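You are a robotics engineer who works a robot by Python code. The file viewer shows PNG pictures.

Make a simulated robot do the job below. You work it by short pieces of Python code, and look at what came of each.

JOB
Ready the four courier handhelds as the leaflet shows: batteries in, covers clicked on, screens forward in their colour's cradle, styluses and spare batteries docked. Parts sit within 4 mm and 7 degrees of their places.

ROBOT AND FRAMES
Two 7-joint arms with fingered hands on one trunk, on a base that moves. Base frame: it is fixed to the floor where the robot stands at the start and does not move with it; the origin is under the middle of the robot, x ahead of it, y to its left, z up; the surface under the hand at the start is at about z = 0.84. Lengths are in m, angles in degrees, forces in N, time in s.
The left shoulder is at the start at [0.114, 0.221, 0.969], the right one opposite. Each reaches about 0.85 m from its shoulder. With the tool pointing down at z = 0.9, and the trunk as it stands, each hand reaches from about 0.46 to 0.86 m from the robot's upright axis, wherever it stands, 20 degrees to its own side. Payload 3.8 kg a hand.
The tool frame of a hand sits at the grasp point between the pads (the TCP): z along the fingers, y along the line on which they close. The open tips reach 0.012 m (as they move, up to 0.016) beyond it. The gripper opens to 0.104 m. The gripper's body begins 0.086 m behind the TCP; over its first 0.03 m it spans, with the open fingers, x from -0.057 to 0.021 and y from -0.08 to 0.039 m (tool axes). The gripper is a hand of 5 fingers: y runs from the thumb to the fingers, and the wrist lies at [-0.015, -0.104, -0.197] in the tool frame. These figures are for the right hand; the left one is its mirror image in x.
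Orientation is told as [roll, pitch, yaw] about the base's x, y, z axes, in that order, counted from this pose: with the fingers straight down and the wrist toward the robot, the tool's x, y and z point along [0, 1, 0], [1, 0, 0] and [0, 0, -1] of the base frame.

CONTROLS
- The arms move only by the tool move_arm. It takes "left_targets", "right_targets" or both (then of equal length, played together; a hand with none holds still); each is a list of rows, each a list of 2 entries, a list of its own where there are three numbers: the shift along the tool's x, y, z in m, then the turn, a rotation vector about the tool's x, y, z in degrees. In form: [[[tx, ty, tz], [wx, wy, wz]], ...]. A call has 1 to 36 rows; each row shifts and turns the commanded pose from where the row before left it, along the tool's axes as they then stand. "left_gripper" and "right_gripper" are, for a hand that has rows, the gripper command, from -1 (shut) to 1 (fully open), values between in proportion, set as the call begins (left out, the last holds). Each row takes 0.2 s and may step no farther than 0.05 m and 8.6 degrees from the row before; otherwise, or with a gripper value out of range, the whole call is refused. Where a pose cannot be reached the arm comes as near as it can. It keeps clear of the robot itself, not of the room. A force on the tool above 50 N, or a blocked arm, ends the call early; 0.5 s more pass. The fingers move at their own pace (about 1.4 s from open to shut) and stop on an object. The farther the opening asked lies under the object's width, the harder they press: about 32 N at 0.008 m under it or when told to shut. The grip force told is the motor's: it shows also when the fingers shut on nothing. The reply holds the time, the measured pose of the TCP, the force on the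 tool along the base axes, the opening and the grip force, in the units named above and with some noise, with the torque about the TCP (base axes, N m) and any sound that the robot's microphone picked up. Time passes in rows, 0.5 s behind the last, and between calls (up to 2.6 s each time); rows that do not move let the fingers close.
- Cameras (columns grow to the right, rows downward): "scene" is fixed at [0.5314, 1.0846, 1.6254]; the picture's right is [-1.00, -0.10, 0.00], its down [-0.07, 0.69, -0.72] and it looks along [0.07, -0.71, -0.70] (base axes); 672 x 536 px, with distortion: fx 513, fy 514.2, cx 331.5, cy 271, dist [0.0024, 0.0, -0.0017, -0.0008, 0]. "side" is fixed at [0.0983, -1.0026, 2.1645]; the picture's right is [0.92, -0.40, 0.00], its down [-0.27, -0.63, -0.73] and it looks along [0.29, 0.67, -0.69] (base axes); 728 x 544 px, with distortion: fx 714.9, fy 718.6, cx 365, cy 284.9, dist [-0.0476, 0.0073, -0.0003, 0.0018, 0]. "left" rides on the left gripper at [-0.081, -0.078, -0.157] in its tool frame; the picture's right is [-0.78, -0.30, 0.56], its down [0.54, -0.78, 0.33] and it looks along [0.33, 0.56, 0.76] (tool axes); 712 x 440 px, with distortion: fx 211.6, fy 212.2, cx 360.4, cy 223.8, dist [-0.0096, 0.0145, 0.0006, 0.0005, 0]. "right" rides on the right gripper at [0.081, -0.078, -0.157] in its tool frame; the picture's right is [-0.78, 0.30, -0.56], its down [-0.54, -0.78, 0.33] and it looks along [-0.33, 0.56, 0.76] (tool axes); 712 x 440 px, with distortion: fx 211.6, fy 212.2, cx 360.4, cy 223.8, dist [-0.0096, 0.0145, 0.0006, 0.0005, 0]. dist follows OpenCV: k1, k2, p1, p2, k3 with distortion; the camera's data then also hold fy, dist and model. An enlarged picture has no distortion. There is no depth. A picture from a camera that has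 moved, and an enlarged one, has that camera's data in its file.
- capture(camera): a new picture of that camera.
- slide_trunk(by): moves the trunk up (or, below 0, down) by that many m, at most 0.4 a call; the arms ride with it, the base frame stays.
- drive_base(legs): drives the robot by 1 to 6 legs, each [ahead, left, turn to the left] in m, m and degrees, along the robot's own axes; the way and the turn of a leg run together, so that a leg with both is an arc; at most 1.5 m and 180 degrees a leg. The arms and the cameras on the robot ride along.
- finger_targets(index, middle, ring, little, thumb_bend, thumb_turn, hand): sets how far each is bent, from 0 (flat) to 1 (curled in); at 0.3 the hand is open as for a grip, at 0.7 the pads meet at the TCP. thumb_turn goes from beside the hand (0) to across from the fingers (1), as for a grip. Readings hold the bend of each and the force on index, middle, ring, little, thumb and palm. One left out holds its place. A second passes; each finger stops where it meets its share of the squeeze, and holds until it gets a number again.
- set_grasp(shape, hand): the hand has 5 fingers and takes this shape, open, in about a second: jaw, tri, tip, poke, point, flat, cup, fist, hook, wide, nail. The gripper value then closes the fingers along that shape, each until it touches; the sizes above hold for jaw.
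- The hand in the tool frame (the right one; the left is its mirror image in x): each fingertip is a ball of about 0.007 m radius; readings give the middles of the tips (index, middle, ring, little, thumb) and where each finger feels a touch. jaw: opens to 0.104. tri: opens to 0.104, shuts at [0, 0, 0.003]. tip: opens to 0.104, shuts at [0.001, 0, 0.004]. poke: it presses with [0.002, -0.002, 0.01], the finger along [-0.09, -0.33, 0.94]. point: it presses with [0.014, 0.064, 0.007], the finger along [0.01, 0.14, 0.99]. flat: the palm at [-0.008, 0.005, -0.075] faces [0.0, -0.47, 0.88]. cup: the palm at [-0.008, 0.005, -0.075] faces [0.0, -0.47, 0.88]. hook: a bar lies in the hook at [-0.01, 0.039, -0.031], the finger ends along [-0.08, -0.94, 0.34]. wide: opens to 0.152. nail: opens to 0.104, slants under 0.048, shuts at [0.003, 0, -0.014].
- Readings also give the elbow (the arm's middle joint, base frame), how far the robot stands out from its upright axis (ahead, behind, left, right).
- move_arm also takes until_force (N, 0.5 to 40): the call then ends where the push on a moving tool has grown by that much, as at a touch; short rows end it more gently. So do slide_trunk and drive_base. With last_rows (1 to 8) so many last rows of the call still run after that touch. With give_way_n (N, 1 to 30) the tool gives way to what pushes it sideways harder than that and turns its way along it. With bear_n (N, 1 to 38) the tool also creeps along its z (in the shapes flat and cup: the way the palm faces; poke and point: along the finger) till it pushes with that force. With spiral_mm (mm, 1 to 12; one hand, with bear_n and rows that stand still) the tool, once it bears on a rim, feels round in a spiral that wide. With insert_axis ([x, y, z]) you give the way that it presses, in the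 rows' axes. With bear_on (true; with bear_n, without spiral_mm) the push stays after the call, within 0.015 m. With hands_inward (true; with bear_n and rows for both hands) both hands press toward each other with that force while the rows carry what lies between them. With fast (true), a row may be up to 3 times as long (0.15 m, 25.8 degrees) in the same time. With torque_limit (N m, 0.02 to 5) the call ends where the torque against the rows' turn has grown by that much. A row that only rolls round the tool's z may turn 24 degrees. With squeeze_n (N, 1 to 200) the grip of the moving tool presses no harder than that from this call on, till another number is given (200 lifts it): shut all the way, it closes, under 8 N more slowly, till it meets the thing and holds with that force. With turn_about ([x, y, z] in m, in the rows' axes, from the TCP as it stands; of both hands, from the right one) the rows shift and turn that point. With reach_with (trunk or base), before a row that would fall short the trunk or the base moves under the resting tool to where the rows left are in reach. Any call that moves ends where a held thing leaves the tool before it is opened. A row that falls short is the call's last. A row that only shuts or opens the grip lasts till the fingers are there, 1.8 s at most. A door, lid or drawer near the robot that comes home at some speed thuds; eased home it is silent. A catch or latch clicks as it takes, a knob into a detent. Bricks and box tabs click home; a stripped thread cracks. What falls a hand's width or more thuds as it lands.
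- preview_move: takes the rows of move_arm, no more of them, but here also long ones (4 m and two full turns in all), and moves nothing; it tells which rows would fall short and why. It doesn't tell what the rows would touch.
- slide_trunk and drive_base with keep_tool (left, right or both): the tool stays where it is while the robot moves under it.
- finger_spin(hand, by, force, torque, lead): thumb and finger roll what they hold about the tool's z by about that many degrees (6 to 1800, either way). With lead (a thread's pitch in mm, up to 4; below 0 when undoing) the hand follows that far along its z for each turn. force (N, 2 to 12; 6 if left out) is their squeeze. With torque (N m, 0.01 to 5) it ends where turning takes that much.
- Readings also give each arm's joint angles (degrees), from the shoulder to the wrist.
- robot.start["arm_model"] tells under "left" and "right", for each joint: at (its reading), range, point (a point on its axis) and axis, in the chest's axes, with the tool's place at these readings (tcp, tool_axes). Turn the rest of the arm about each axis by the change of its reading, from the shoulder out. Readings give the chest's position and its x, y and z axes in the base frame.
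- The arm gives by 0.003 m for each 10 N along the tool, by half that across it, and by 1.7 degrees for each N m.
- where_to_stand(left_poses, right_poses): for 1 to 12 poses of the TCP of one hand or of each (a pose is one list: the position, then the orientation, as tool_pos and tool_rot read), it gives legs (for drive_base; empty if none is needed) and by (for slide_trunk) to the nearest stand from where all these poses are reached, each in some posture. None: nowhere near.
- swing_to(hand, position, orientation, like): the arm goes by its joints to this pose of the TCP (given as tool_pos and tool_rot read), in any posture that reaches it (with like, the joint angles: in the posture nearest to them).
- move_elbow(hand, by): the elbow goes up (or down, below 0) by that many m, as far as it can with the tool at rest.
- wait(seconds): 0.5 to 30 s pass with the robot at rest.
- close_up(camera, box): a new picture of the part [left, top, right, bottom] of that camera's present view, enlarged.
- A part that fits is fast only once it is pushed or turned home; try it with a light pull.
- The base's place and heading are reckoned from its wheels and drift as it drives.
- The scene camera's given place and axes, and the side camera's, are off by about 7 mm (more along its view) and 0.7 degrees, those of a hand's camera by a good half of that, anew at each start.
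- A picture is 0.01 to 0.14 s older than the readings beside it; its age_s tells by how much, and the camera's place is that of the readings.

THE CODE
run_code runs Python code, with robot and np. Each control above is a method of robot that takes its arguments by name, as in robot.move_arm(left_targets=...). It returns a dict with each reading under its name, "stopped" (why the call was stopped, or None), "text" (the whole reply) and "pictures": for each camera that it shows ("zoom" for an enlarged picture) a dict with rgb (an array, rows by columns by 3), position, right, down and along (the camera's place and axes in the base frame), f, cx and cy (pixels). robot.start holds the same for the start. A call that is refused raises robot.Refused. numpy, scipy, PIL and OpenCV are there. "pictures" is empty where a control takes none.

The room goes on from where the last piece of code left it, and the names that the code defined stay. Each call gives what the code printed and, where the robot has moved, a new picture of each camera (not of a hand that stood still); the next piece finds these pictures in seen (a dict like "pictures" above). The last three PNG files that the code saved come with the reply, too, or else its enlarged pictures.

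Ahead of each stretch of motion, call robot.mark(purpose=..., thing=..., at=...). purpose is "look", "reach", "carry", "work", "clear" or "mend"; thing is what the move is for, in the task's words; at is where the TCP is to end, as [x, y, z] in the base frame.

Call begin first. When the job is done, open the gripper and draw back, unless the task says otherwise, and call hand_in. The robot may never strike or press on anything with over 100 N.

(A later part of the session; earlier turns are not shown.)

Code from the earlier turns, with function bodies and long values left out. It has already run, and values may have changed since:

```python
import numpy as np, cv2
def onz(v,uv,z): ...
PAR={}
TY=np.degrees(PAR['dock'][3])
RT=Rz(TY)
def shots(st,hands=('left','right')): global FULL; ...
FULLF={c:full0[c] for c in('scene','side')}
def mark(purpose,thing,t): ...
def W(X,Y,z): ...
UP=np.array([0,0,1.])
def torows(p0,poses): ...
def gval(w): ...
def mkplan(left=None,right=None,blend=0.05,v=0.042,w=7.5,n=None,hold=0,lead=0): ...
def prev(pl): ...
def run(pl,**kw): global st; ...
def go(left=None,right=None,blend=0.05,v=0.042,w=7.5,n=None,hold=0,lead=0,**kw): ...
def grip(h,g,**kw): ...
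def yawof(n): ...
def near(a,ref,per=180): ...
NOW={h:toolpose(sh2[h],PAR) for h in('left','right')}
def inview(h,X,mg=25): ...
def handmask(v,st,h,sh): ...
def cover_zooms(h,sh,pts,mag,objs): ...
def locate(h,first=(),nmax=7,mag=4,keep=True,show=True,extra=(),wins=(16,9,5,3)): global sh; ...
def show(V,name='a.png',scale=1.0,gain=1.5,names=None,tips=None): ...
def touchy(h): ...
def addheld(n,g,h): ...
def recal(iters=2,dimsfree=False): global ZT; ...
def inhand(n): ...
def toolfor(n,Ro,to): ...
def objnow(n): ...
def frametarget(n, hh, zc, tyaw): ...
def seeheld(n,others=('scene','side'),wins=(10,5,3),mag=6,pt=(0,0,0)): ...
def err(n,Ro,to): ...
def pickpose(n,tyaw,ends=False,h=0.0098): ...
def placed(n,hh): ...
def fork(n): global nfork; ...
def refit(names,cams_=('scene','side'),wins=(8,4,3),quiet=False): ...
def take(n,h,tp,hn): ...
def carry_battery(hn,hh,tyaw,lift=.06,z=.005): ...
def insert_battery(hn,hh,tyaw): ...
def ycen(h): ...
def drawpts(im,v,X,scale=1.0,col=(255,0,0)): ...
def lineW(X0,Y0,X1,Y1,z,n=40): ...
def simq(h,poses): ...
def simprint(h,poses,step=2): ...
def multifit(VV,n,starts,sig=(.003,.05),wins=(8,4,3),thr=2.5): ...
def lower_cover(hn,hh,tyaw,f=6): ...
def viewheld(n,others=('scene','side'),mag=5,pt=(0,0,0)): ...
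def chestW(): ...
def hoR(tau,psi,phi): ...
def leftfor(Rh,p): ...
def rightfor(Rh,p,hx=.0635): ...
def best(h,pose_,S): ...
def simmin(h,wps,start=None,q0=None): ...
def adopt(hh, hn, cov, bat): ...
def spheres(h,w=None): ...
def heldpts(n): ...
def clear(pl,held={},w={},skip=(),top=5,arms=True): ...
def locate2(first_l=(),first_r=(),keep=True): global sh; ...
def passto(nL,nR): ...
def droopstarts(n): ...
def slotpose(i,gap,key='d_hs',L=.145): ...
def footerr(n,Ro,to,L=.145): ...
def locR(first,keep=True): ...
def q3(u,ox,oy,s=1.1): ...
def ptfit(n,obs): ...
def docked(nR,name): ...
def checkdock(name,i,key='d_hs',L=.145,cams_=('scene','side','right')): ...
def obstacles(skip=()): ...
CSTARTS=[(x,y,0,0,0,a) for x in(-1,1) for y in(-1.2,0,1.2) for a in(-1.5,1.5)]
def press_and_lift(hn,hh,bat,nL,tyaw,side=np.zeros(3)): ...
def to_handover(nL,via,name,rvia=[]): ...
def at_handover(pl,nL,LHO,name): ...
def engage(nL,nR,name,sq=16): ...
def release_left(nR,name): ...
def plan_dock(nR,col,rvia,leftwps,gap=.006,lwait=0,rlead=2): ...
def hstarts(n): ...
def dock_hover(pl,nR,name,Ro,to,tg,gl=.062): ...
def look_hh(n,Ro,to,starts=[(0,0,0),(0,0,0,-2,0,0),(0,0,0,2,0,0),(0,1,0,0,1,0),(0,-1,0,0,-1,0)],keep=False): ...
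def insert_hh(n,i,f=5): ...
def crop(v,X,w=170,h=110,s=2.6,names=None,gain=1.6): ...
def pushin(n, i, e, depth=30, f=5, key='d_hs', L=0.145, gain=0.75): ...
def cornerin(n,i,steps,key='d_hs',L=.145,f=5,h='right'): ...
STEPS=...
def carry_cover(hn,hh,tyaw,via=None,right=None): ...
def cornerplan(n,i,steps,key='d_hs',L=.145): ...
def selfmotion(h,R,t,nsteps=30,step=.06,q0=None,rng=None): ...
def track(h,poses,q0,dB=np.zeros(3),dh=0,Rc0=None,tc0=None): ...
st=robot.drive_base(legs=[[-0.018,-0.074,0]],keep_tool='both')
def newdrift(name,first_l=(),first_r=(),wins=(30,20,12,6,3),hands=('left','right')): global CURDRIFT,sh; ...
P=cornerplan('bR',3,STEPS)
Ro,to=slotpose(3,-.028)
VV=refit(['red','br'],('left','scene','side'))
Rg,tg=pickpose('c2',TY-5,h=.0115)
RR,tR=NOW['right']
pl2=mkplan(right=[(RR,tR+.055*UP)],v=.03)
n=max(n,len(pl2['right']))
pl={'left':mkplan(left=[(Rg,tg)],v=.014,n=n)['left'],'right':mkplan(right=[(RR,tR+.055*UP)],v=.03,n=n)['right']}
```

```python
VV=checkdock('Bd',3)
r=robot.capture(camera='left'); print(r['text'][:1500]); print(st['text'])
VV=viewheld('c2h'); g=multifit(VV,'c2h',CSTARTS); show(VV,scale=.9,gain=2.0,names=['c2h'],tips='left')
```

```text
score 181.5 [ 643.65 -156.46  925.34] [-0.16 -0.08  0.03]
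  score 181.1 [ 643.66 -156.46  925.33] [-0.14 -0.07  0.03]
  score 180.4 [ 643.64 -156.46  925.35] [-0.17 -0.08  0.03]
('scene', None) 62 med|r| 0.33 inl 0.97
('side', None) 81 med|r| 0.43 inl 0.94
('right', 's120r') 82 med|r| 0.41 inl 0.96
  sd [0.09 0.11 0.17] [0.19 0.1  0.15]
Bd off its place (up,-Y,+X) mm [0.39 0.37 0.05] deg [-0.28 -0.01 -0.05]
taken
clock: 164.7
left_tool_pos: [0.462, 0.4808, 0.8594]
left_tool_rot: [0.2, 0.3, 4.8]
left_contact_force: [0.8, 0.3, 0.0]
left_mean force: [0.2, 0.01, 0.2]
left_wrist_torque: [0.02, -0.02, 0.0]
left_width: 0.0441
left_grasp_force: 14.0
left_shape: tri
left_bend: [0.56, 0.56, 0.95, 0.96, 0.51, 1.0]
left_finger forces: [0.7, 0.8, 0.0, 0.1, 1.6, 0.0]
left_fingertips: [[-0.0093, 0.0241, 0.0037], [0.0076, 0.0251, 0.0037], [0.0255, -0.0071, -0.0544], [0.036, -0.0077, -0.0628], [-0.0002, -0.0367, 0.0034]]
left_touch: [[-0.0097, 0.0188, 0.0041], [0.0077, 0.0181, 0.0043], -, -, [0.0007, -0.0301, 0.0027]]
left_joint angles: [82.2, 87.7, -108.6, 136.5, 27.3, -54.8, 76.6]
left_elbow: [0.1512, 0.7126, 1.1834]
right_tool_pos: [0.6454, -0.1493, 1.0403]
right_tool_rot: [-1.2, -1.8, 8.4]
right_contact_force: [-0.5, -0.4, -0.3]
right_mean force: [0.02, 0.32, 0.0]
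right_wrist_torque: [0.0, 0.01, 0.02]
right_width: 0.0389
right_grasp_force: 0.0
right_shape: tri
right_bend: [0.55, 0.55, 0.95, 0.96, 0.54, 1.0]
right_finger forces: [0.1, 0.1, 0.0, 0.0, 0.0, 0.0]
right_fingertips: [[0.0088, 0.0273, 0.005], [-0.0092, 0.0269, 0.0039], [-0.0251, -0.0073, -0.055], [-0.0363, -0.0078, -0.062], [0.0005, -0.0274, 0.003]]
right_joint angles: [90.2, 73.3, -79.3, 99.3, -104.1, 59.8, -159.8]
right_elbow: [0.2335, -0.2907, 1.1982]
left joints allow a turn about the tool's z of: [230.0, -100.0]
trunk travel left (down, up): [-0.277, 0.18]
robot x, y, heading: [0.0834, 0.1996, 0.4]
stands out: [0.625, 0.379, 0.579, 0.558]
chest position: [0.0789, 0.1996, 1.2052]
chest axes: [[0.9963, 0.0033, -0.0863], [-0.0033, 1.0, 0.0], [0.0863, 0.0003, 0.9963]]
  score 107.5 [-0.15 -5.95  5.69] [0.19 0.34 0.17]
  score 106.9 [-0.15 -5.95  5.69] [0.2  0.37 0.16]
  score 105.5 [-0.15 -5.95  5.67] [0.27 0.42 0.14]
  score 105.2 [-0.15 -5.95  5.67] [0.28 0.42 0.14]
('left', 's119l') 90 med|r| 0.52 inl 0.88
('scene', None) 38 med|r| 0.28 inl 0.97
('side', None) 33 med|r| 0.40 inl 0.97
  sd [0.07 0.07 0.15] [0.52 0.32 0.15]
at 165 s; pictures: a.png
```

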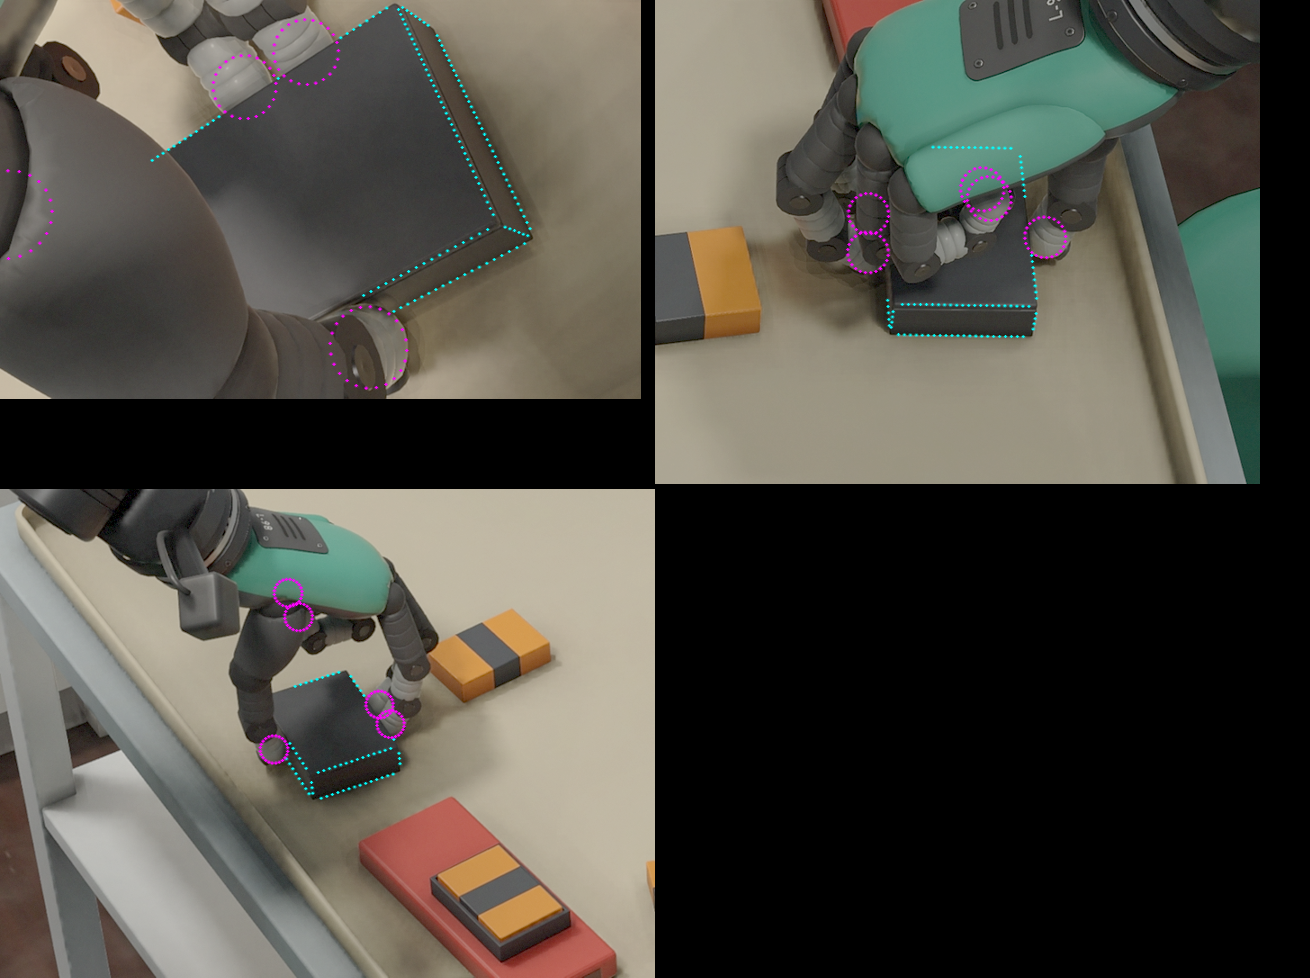

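```python
carry_cover('c2h','red',TY)
```

```text
clearance: l/br held 4mm@7; l/red held 7mm@7; l/table held 13mm@0; l/rimN hand8 24mm@0; l/b6 hand4 25mm@0; l/b8 hand1 43mm@7
every row is in reach
[left 10 rows t=166.8] stop=None dev(mm)=[-0.3 -1.   0.2] [-0.3 -0.2 -0.1] F=[-0.6, 0.6, -0.3] w=0.0396 ff=[7.3, 8.5, 0.1, 0.0, 15.9, 0.0] q=[85, 48, -102, 130, 35, -87, 103] el=[0.42 0.56 1.15]
   > left joints allow a turn about the tool's z of: [250.0, -80.0]
[[-0.0076, 0.0239, 0.0042], [0.0099, 0.0236, 0.0037], [0.0251, -0.0045, -0.0649], [0.0376, -0.006, -0.0702], [-0.0006, -0.034, 0.0037]]
locate left: n=951 med=0.29 inl=0.95 vis-read=[-0.08  0.32 -0.16] [ 0.05  0.01 -0.11] sd=[0.04 0.06 0.12] vis-cmd=[-0.04 -0.94  0.5 ] [-0.17 -0.12 -0.03]
locate right: n=1229 med=0.31 inl=0.97 vis-read=[ 1.2   0.77 -0.25] [ 0.01 -0.04 -0.03] sd=[0.06 0.05 0.09] vis-cmd=[0.01 0.03 0.14] [-0.01 -0.01  0.01]
  score 90.7 [-0.22 -4.67  6.32] [0.42 2.07 1.18]
  score 90.7 [-0.22 -4.67  6.32] [0.42 2.07 1.18]
  score 90.6 [-0.21 -4.67  6.33] [0.4  2.05 1.2 ]
  score 90.5 [-0.22 -4.67  6.33] [0.41 2.05 1.2 ]
('left', 's121l') 75 med|r| 0.33 inl 0.81
('scene', None) 36 med|r| 0.52 inl 0.94
('side', None) 31 med|r| 0.20 inl 1.00
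  sd [0.08 0.11 0.16] [0.48 0.38 0.19]
part-target in target axes: mm [-0.99 -1.01 -0.12] deg [0.16 1.93 0.98]
at 167 s; pictures: scene, left, side, a.png
```

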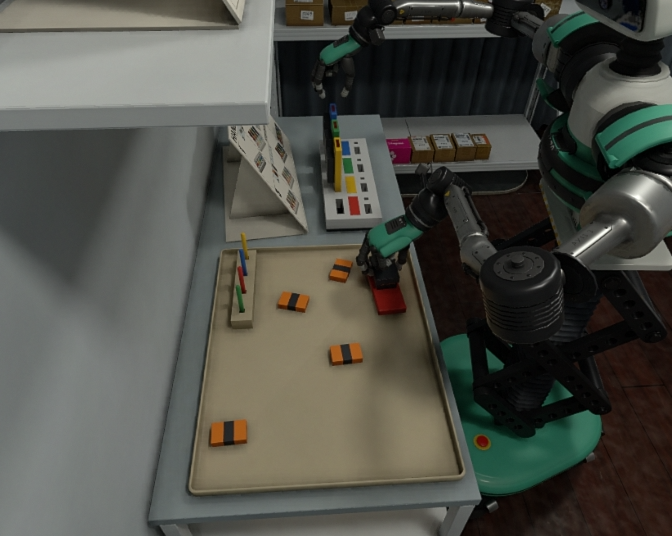

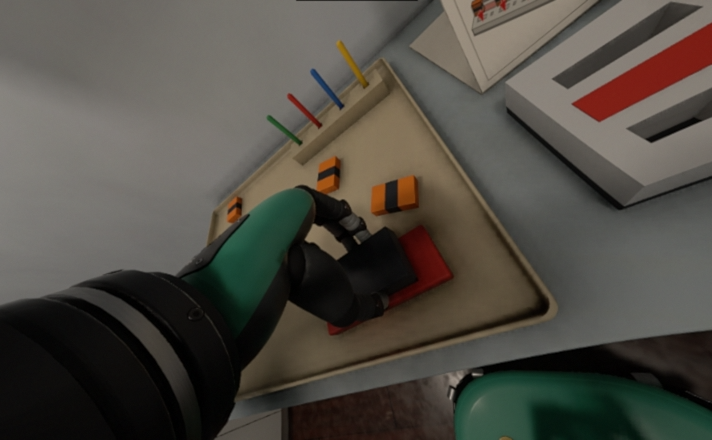

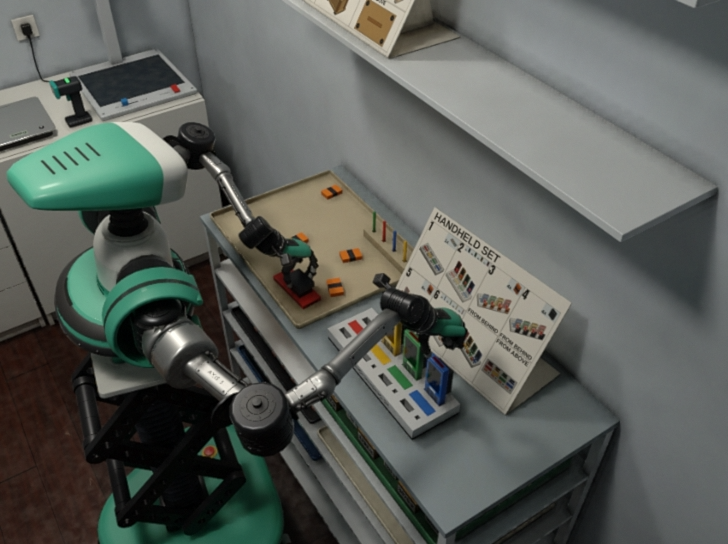

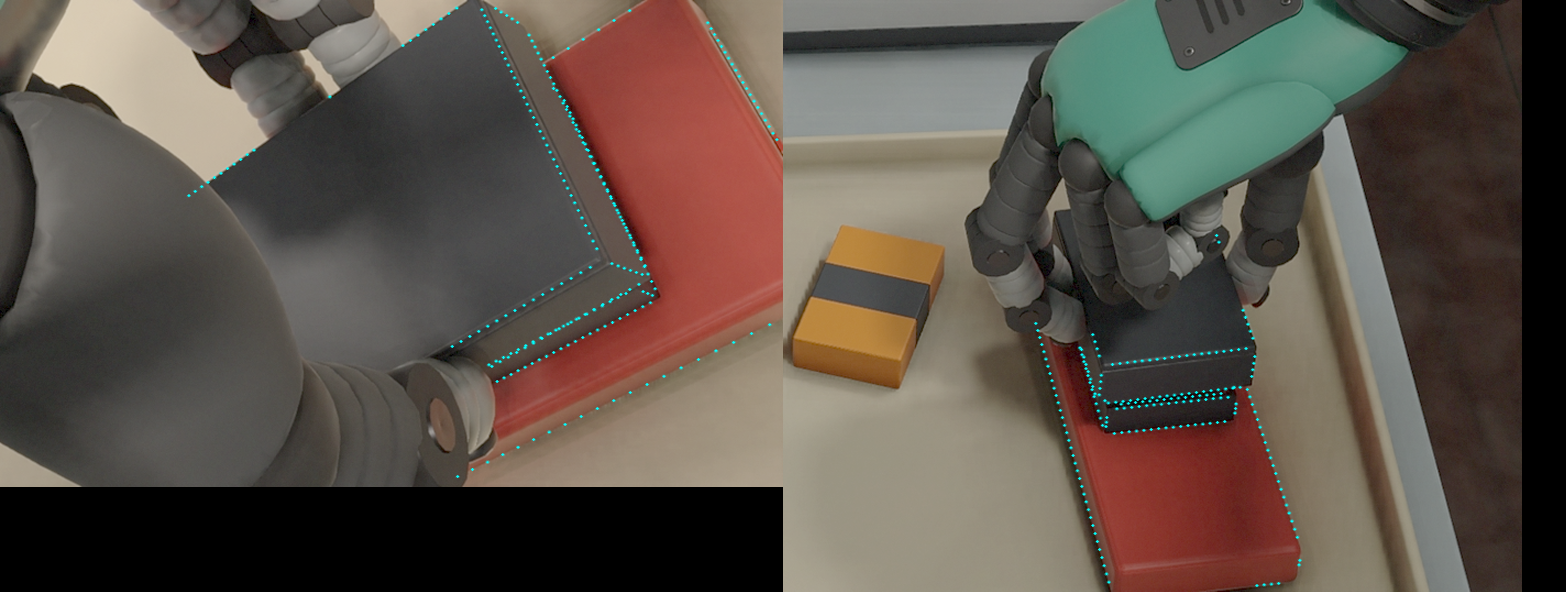

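```python
ok=press_and_lift('c2h','red','br','rL',TY); print(ok)
```

```text
[left 11 rows t=169.3] stop=None dev(mm)=[ 1.3 -0.5  0.9] [ 0.1 -0.3  0.2] F=[-0.1, -0.3, 4.2] w=0.0394 ff=[6.8, 9.6, 0.0, 0.0, 17.2, 0.1] q=[83, 46, -103, 128, 33, -87, 102] el=[0.43 0.55 1.15]
   > left joints allow a turn about the tool's z of: [250.0, -80.0]
   > heard: snap
locate left: n=658 med=0.26 inl=0.99 vis-read=[-0.64  0.79  1.06] [ 0.13  0.03 -0.02] sd=[0.16 0.12 0.28] vis-cmd=[-0.56  0.63  1.41] [-0.05  0.16 -0.04]
part-target in target axes: mm [-0.11 -0.75  0.26] deg [-0.14 -0.01  0.17]
  score 99.8 [ 0.03 -4.89  6.11] [0.23 2.08 0.07]
  score 98.8 [ 0.03 -4.9   6.1 ] [0.16 2.1  0.06]
('left', 's123l') 86 med|r| 0.49 inl 0.85
('scene', None) 36 med|r| 0.30 inl 0.89
('side', None) 34 med|r| 0.29 inl 0.97
  sd [0.08 0.09 0.16] [0.51 0.37 0.17]
part-target in target axes: mm [ 0.13 -0.54  0.48] deg [-0.3  -0.   -0.94]
[left 6 rows t=170.7] stop=None dev(mm)=[ 0.2  0.2 -2.2] [ 0.  -0.1  0. ] F=[-0.3, 0.7, -2.0] w=0.0392 ff=[6.7, 9.5, 0.0, 0.1, 16.2, 0.0] q=[84, 47, -102, 130, 35, -89, 102] el=[0.43 0.56 1.16]
   > left joints allow a turn about the tool's z of: [250.0, -80.0]
locate left: n=775 med=0.27 inl=0.97 vis-read=[-0.16  0.06  0.17] [ 0.04 -0.04  0.06] sd=[0.05 0.07 0.13] vis-cmd=[-0.22  0.05 -1.71] [-0.01 -0.    0.  ]
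  score 207.8 [12.78 -5.33 23.81] [ 0.12 -1.52 -0.38]
  score 207.6 [12.78 -5.34 23.81] [ 0.12 -1.53 -0.38]
  score 75.9 [13.55 -5.99 37.13] [ 0.26  2.88 -0.37]
('left', 's125l') 131 med|r| 0.48 inl 0.92
('scene', None) 79 med|r| 0.38 inl 0.92
('side', None) 88 med|r| 0.65 inl 0.85
  sd [0.09 0.07 0.1 ] [0.29 0.16 0.08]
True
at 171 s; pictures: scene, left, side, a.png
```

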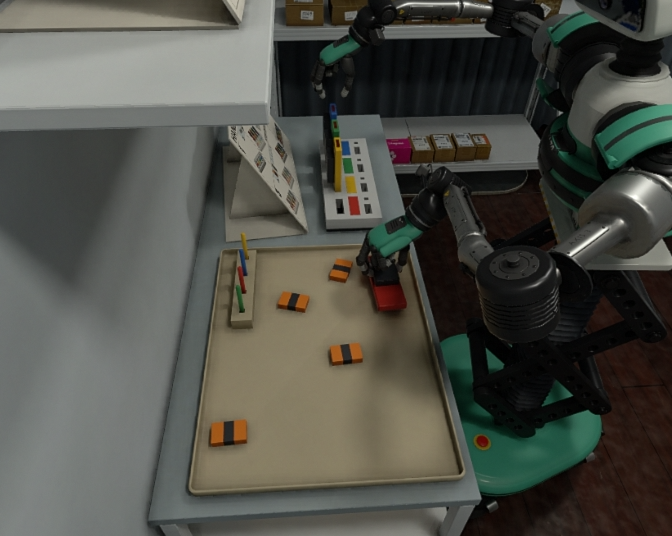

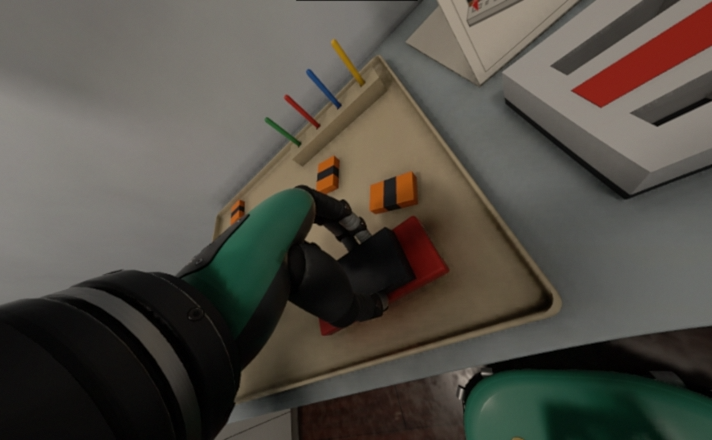

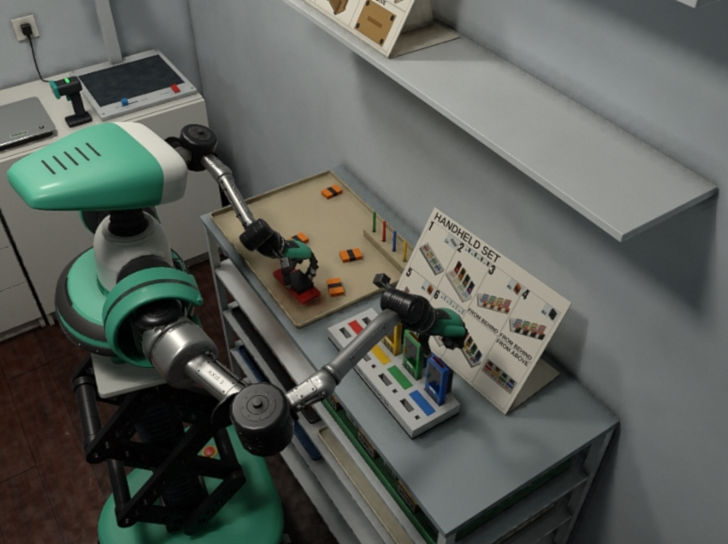

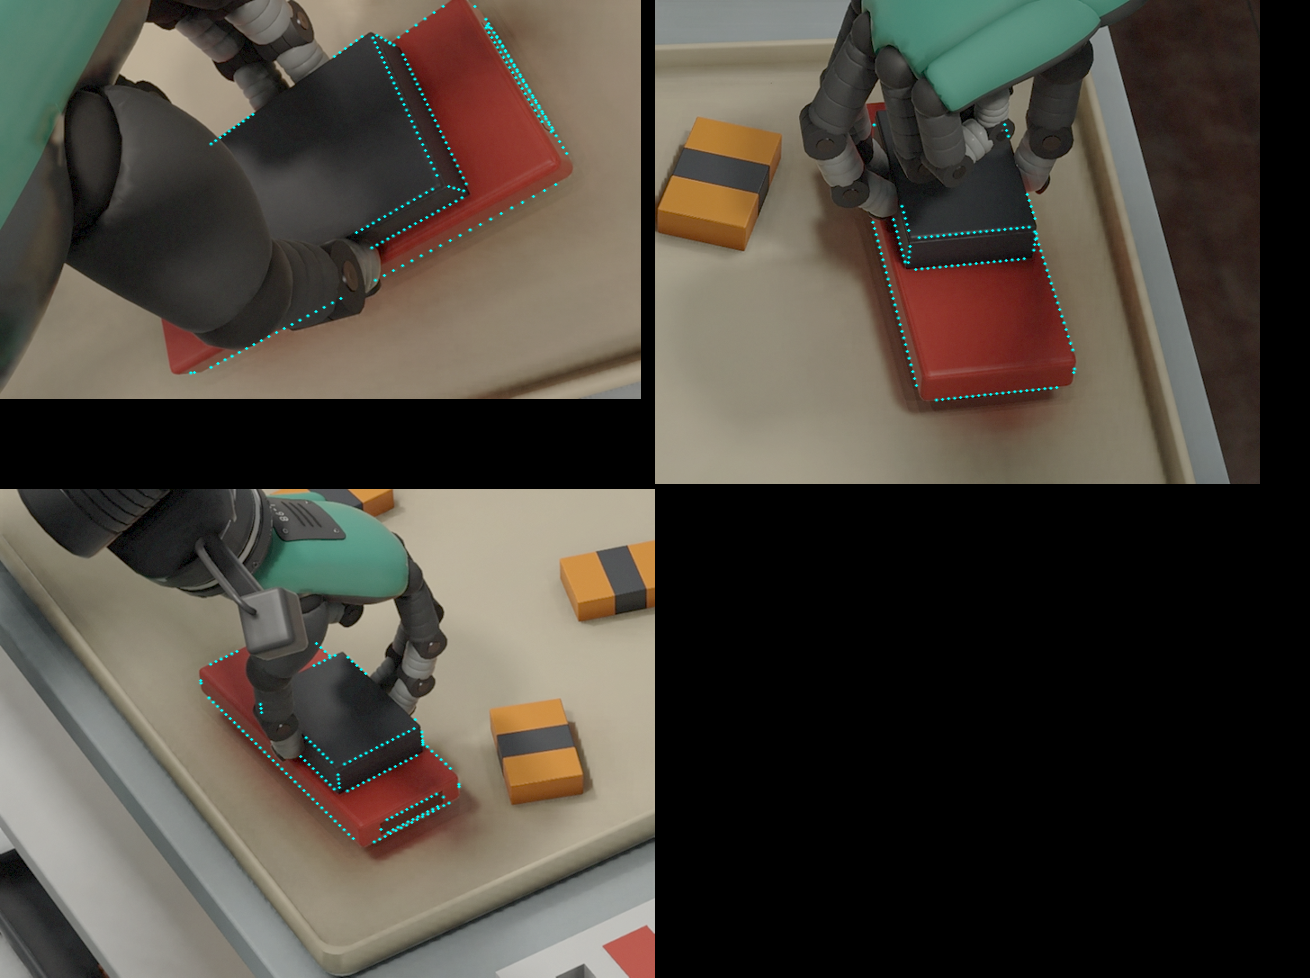

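```python
pl,ok,LHO=to_handover('rL',[(.15,W(0.02,0.005,.075))],'red handheld')
simprint('left',pl['left'],3); simprint('right',pl['right'],3)
```

```text
clearance: l/table held 23mm@0; lr 68-8 26mm@13; l/b8 held 30mm@0; l/rimN held 38mm@0; r/Bd hand8 38mm@0; r/Gd hand8 42mm@2; r/Yd hand8 46mm@4
0 [  82   43  -83  110 -125   13 -142] err 0.0000 mg 30 el [ 0.31 -0.25  1.15] wr [0.51 0.01 1.16]
every row is in reach
0 [  84   49 -100  130   36  -88   99] err 0.0000 mg 14 el [0.42 0.56 1.16] wr [0.44 0.23 1.1 ]
3 [ 88  59 -89 129  55 -75  81] err 0.0000 mg 15 el [0.4  0.6  1.18] wr [0.49 0.28 1.17]
6 [ 87  64 -82 117  77 -61  56] err 0.0000 mg 27 el [0.38 0.61 1.18] wr [0.56 0.34 1.19]
9 [ 83  60 -75  99 102 -61  28] err 0.0000 mg 45 el [0.39 0.6  1.17] wr [0.63 0.38 1.2 ]
12 [ 79  52 -67  80 116 -71  10] err 0.0000 mg 44 el [0.41 0.57 1.16] wr [0.7  0.41 1.2 ]
14 [ 77  51 -65  78 116 -73   9] err 0.0000 mg 42 el [0.42 0.57 1.15] wr [0.7  0.41 1.2 ]
0 [  90   74  -79  101 -104   59 -159] err 0.0000 mg 13 el [ 0.18 -0.33  1.2 ] wr [ 0.5  -0.26  1.23]
3 [  89   73  -79  111 -103   48 -155] err 0.0000 mg 17 el [ 0.18 -0.33  1.19] wr [ 0.48 -0.2   1.22]
6 [  87   67  -80  117 -106   36 -151] err 0.0000 mg 21 el [ 0.21 -0.32  1.19] wr [ 0.48 -0.13  1.21]
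9 [  86   56  -83  117 -116   23 -144] err 0.0000 mg 27 el [ 0.26 -0.3   1.18] wr [ 0.49 -0.06  1.18]
12 [  85   44  -85  111 -127   13 -138] err 0.0000 mg 33 el [ 0.31 -0.26  1.16] wr [0.51 0.   1.16]
14 [  85   43  -86  110 -129   11 -136] err 0.0000 mg 34 el [ 0.31 -0.26  1.16] wr [0.51 0.01 1.16]
at 171 s; pictures: scene, side
```

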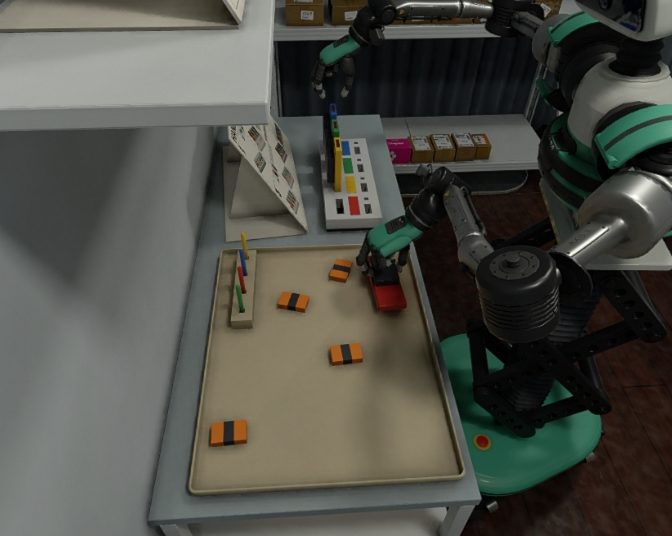

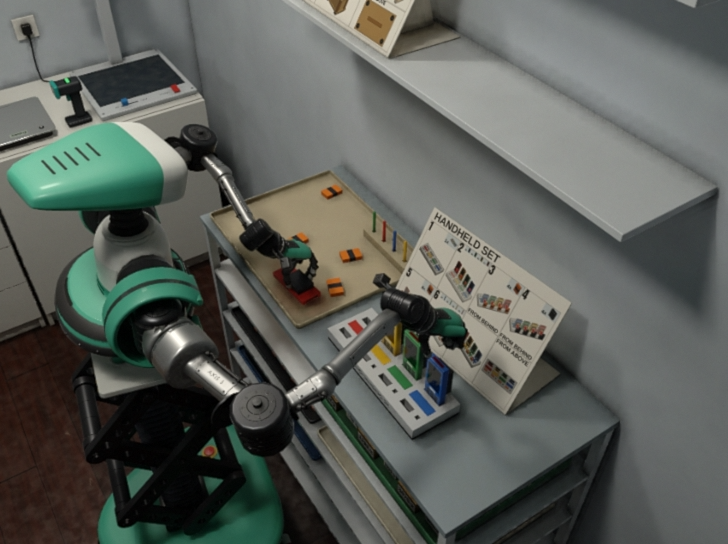

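```python
at_handover(pl,'rL',LHO,'red handheld')
```

```text
[left 15 rows t=173.9] stop=None dev(mm)=[ 0.7  0.4 -2.1] [0.  0.2 0.2] F=[0.0, -0.3, -2.4] w=0.0392 ff=[6.3, 10.5, 0.1, 0.0, 16.4, 0.0] q=[86, 52, -77, 78, 123, -68, 7] el=[0.42 0.57 1.18]
[right 15 rows t=173.9] stop=None dev(mm)=[-1.  -0.3 -1. ] [-0.3  0.2 -0.3] F=[-0.2, -0.7, 0.1] w=0.0423 ff=[0.0, 0.0, 0.0, 0.0, 0.1, 0.0] q=[77, 42, -77, 110, -121, 16, -148] el=[ 0.31 -0.25  1.13]
   > left joints allow a turn about the tool's z of: [70.0, -120.0]
   > right joints allow a turn about the tool's z of: [360.0, 0.0]
locate left: n=121 med=0.30 inl=0.93 vis-read=[ 0.05  0.43 -0.07] [ 0.02  0.02 -0.04] sd=[0.59 0.68 0.79] vis-cmd=[ 0.48  0.9  -1.55] [0.04 0.15 0.22]
locate right: n=289 med=0.15 inl=0.96 vis-read=[0.5  1.28 0.31] [-0.02  0.07 -0.06] sd=[0.47 0.41 0.37] vis-cmd=[-0.28  0.8  -0.81] [-0.21  0.15 -0.24]
  score 232.2 [13.68 -5.66 22.81] [0.19 1.13 0.11]
  score 232.0 [13.68 -5.66 22.81] [0.19 1.13 0.11]
  score 231.9 [13.67 -5.66 22.81] [0.19 1.13 0.11]
('left', 's127l') 127 med|r| 0.65 inl 0.80
('right', 's128r') 63 med|r| 0.31 inl 0.97
('scene', None) 127 med|r| 0.35 inl 0.85
('side', None) 11 med|r| 1.15 inl 0.55
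  sd [0.05 0.06 0.07] [0.19 0.07 0.07]
part-target in target axes: mm [-2.59 -0.09  0.72] deg [0.11 2.56 0.74]
at 174 s; pictures: scene, right, left, side, a.png
```

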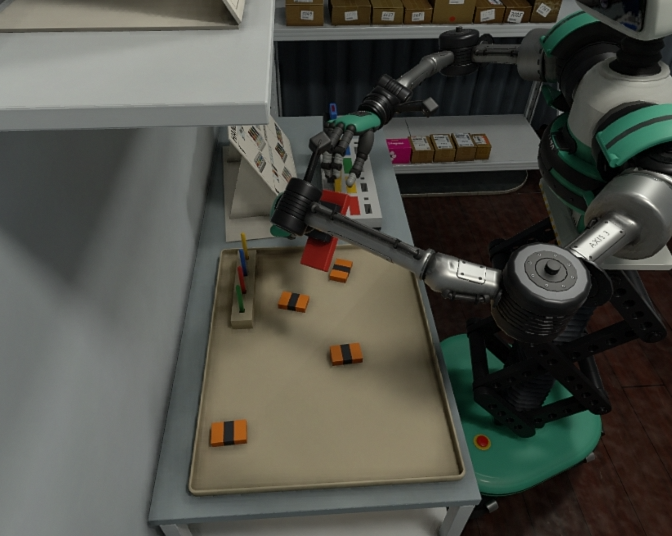

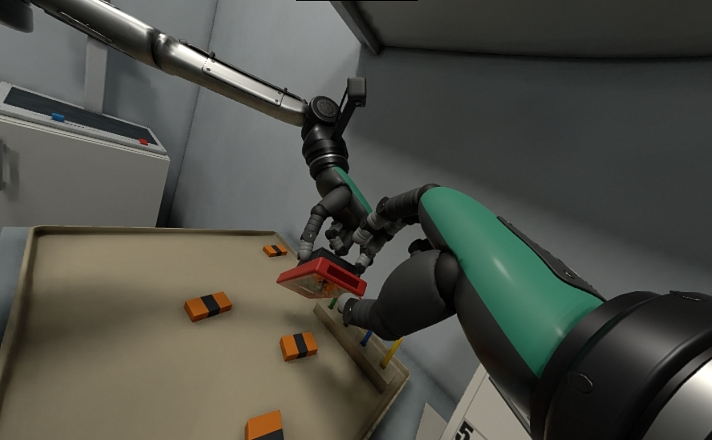

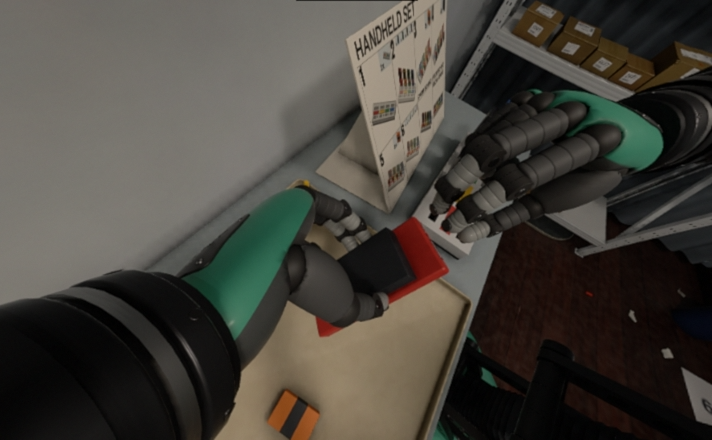

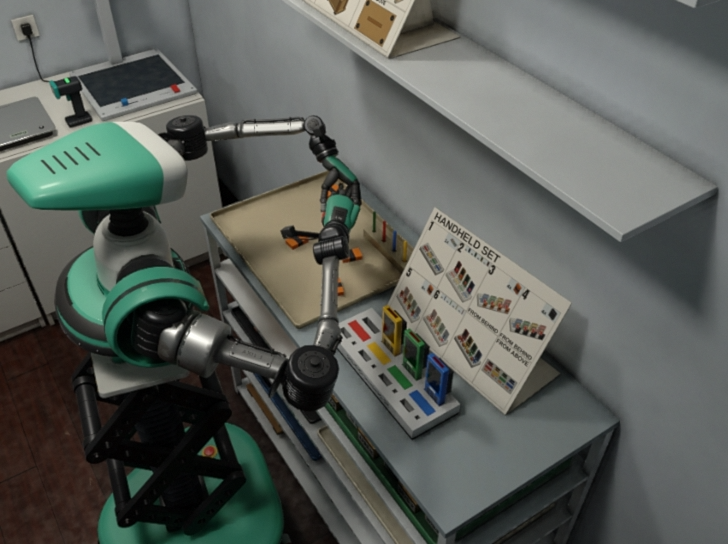

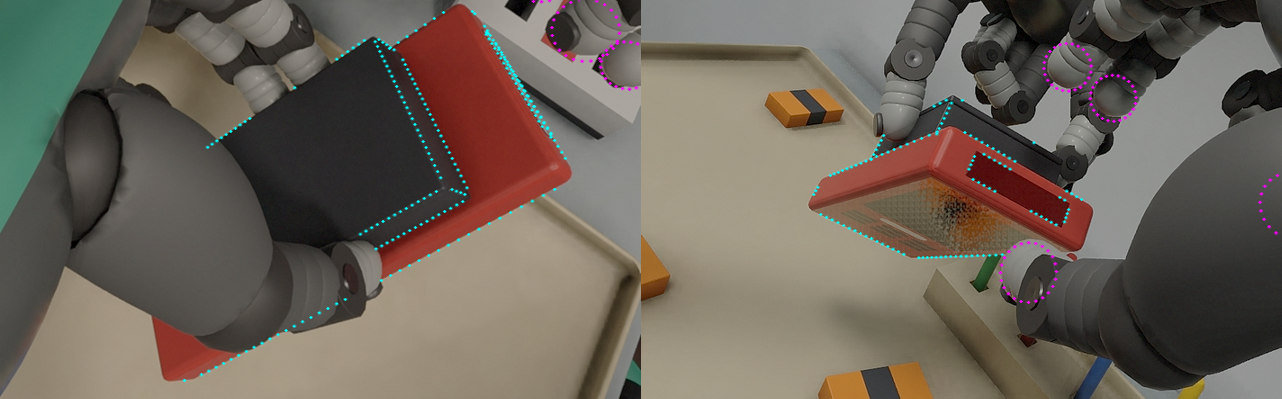

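```python
d=engage('rL','rR','red handheld',sq=16)
```

```text
every row is in reach
0 [  72   37  -78  105 -131   11 -144] err 0.0000 mg 28 el [ 0.32 -0.23  1.11] wr [0.52 0.03 1.12]
[right 6 rows t=175.4] stop=None dev(mm)=[-0.4 -1.7  1. ] [0.1 0.1 0.1] F=[0.7, 0.0, -0.4] w=0.0423 ff=[0.0, 0.0, 0.1, 0.1, 0.1, 0.1] q=[71, 37, -76, 106, -127, 12, -149] el=[ 0.32 -0.23  1.11]
   > right joints allow a turn about the tool's z of: [330.0, 0.0]
[right 3 rows t=177.7] stop=None dev(mm)=[ 0. -2.  1.] [0.  0.2 0.2] F=[2.1, 1.4, 0.3] w=0.0093 ff=[8.4, 7.9, 0.0, 0.0, 15.3, 0.0] q=[71, 37, -76, 105, -127, 12, -149] el=[ 0.32 -0.23  1.11]
   > right joints allow a turn about the tool's z of: [330.0, 0.0]
[[0.0096, 0.0091, 0.0044], [-0.0067, 0.0095, 0.0039], [-0.0244, -0.0072, -0.062], [-0.0367, -0.0068, -0.0682], [-0.0002, -0.0157, 0.0023]] [8.4, 7.9, 0.0, 0.0, 15.3, 0.0] [-1.5, 0.5, -2.2]
locate left: n=55 med=0.37 inl=0.89 vis-read=[0.05 0.05 0.27] [ 0.01 -0.03  0.06] sd=[0.62 0.81 0.78] vis-cmd=[-0.1  -0.69  0.08] [ 0.01 -0.04 -0.02]
locate right: n=356 med=0.14 inl=0.99 vis-read=[ 0.99  1.76 -0.28] [-0.04 -0.03 -0.04] sd=[0.32 0.25 0.26] vis-cmd=[0.71 0.08 0.51] [0.13 0.13 0.15]
  score 193.0 [13.9  -6.31 22.46] [0.61 2.77 1.06]
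  score 192.7 [13.9  -6.31 22.46] [0.6  2.76 1.07]
  score 184.4 [13.89 -6.3  22.46] [0.62 2.75 1.03]
('left', 's129l') 98 med|r| 1.32 inl 0.47
('right', 's130r') 79 med|r| 0.26 inl 0.97
('scene', None) 108 med|r| 0.37 inl 0.87
('side', None) 7 med|r| 0.57 inl 0.71
  sd [0.07 0.04 0.05] [0.13 0.06 0.06]
in right [ 0.6011 -0.7557 62.6285]
at 178 s; pictures: scene, right, side, a.png
```

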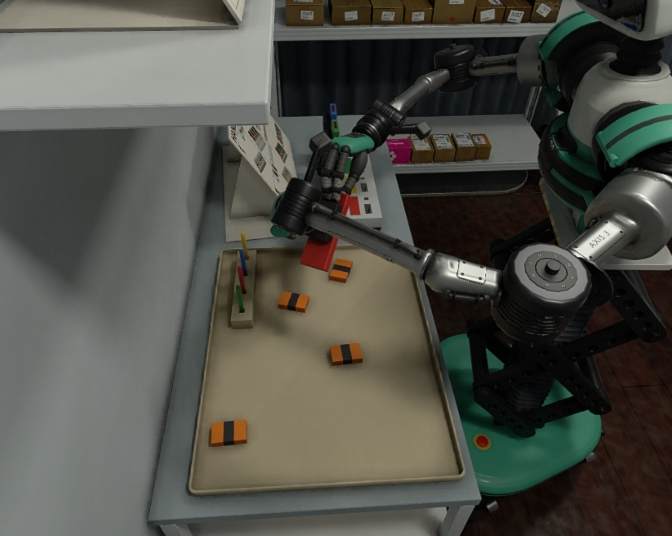

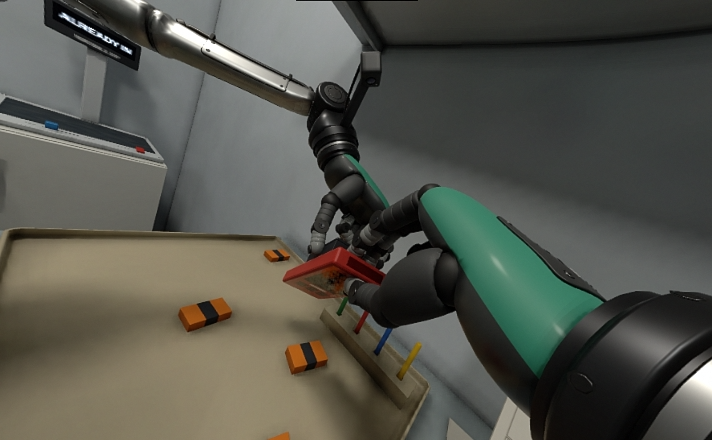

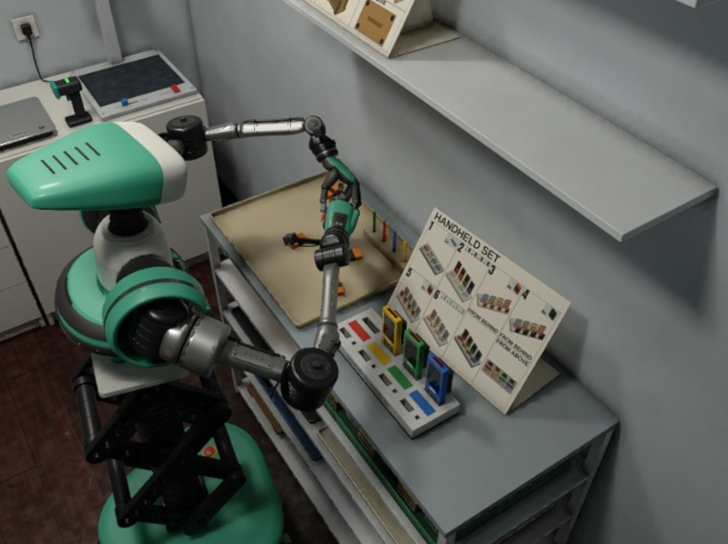

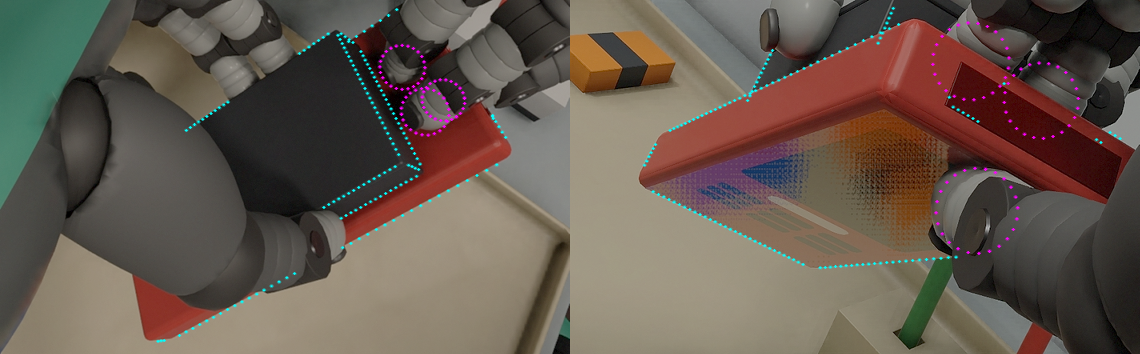

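```python
VV=release_left('rR','red handheld'); show(VV[:2],scale=.8,gain=1.6,names=['rR'],tips='right')
v=FULLF['side']
print('cabinet floor line',np.round(onz(v,[(5,336),(70,318),(200,268)],0.)@RT,2))
vr=FULL['right']; print(np.round(onz(v,[(100,128),(200,98),(5,155)],0.86)@RT,2))
```

```text
[left 1 rows t=179.2] stop=None dev(mm)=[ 0.5  0.  -0.5] [ 0.   0.1 -0. ] F=[0.3, 0.1, 0.7] w=0.0671 ff=[0.1, 0.0, 0.0, 0.0, 0.0, 0.1] q=[86, 52, -77, 78, 123, -68, 7] el=[0.42 0.58 1.18]
   > left joints allow a turn about the tool's z of: [70.0, -120.0]
[[0.0096, 0.0088, 0.0038], [-0.0067, 0.0095, 0.0039], [-0.0249, -0.0056, -0.0652], [-0.0366, -0.0062, -0.0693], [0.001, -0.0166, 0.0028]] [7.3, 7.3, 0.0, 0.0, 16.1, 0.0]
locate left: n=60 med=0.29 inl=0.88 vis-read=[0.04 0.03 0.06] [-0.02  0.01 -0.01] sd=[0.62 0.93 0.78] vis-cmd=[ 0.78 -0.72  0.62] [0.05 0.12 0.  ]
locate right: n=348 med=0.14 inl=0.99 vis-read=[ 0.86  1.32 -0.2 ] [0.01 0.05 0.02] sd=[0.33 0.26 0.26] vis-cmd=[-0.54  0.16 -0.76] [-0.21  0.03  0.05]
  score 143.6 [-0.72 -6.24 62.85] [ 1.07 -5.03 -1.59]
  score 129.9 [-1.12 -6.21 62.93] [ 0.67 -4.96 -1.1 ]
  score 125.9 [-1.25 -6.23 62.92] [ 0.78 -4.97 -0.96]
  score 125.8 [-1.32 -6.25 62.9 ] [ 1.09 -5.   -0.88]
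('right', 's132r') 63 med|r| 0.26 inl 1.00
('left', 's131l') 47 med|r| 1.07 inl 0.51
('scene', None) 99 med|r| 0.51 inl 0.72
('side', None) 14 med|r| 1.05 inl 0.64
  sd [0.07 0.07 0.08] [0.21 0.08 0.09]
cabinet floor line [[-0.24  1.45  0.  ]
 [ 0.02  1.41  0.  ]
 [ 0.61  1.4   0.  ]]
[[0.34 1.3  0.86]
 [0.71 1.3  0.86]
 [0.02 1.31 0.86]]
at 179 s; pictures: scene, left, side, a.png
```

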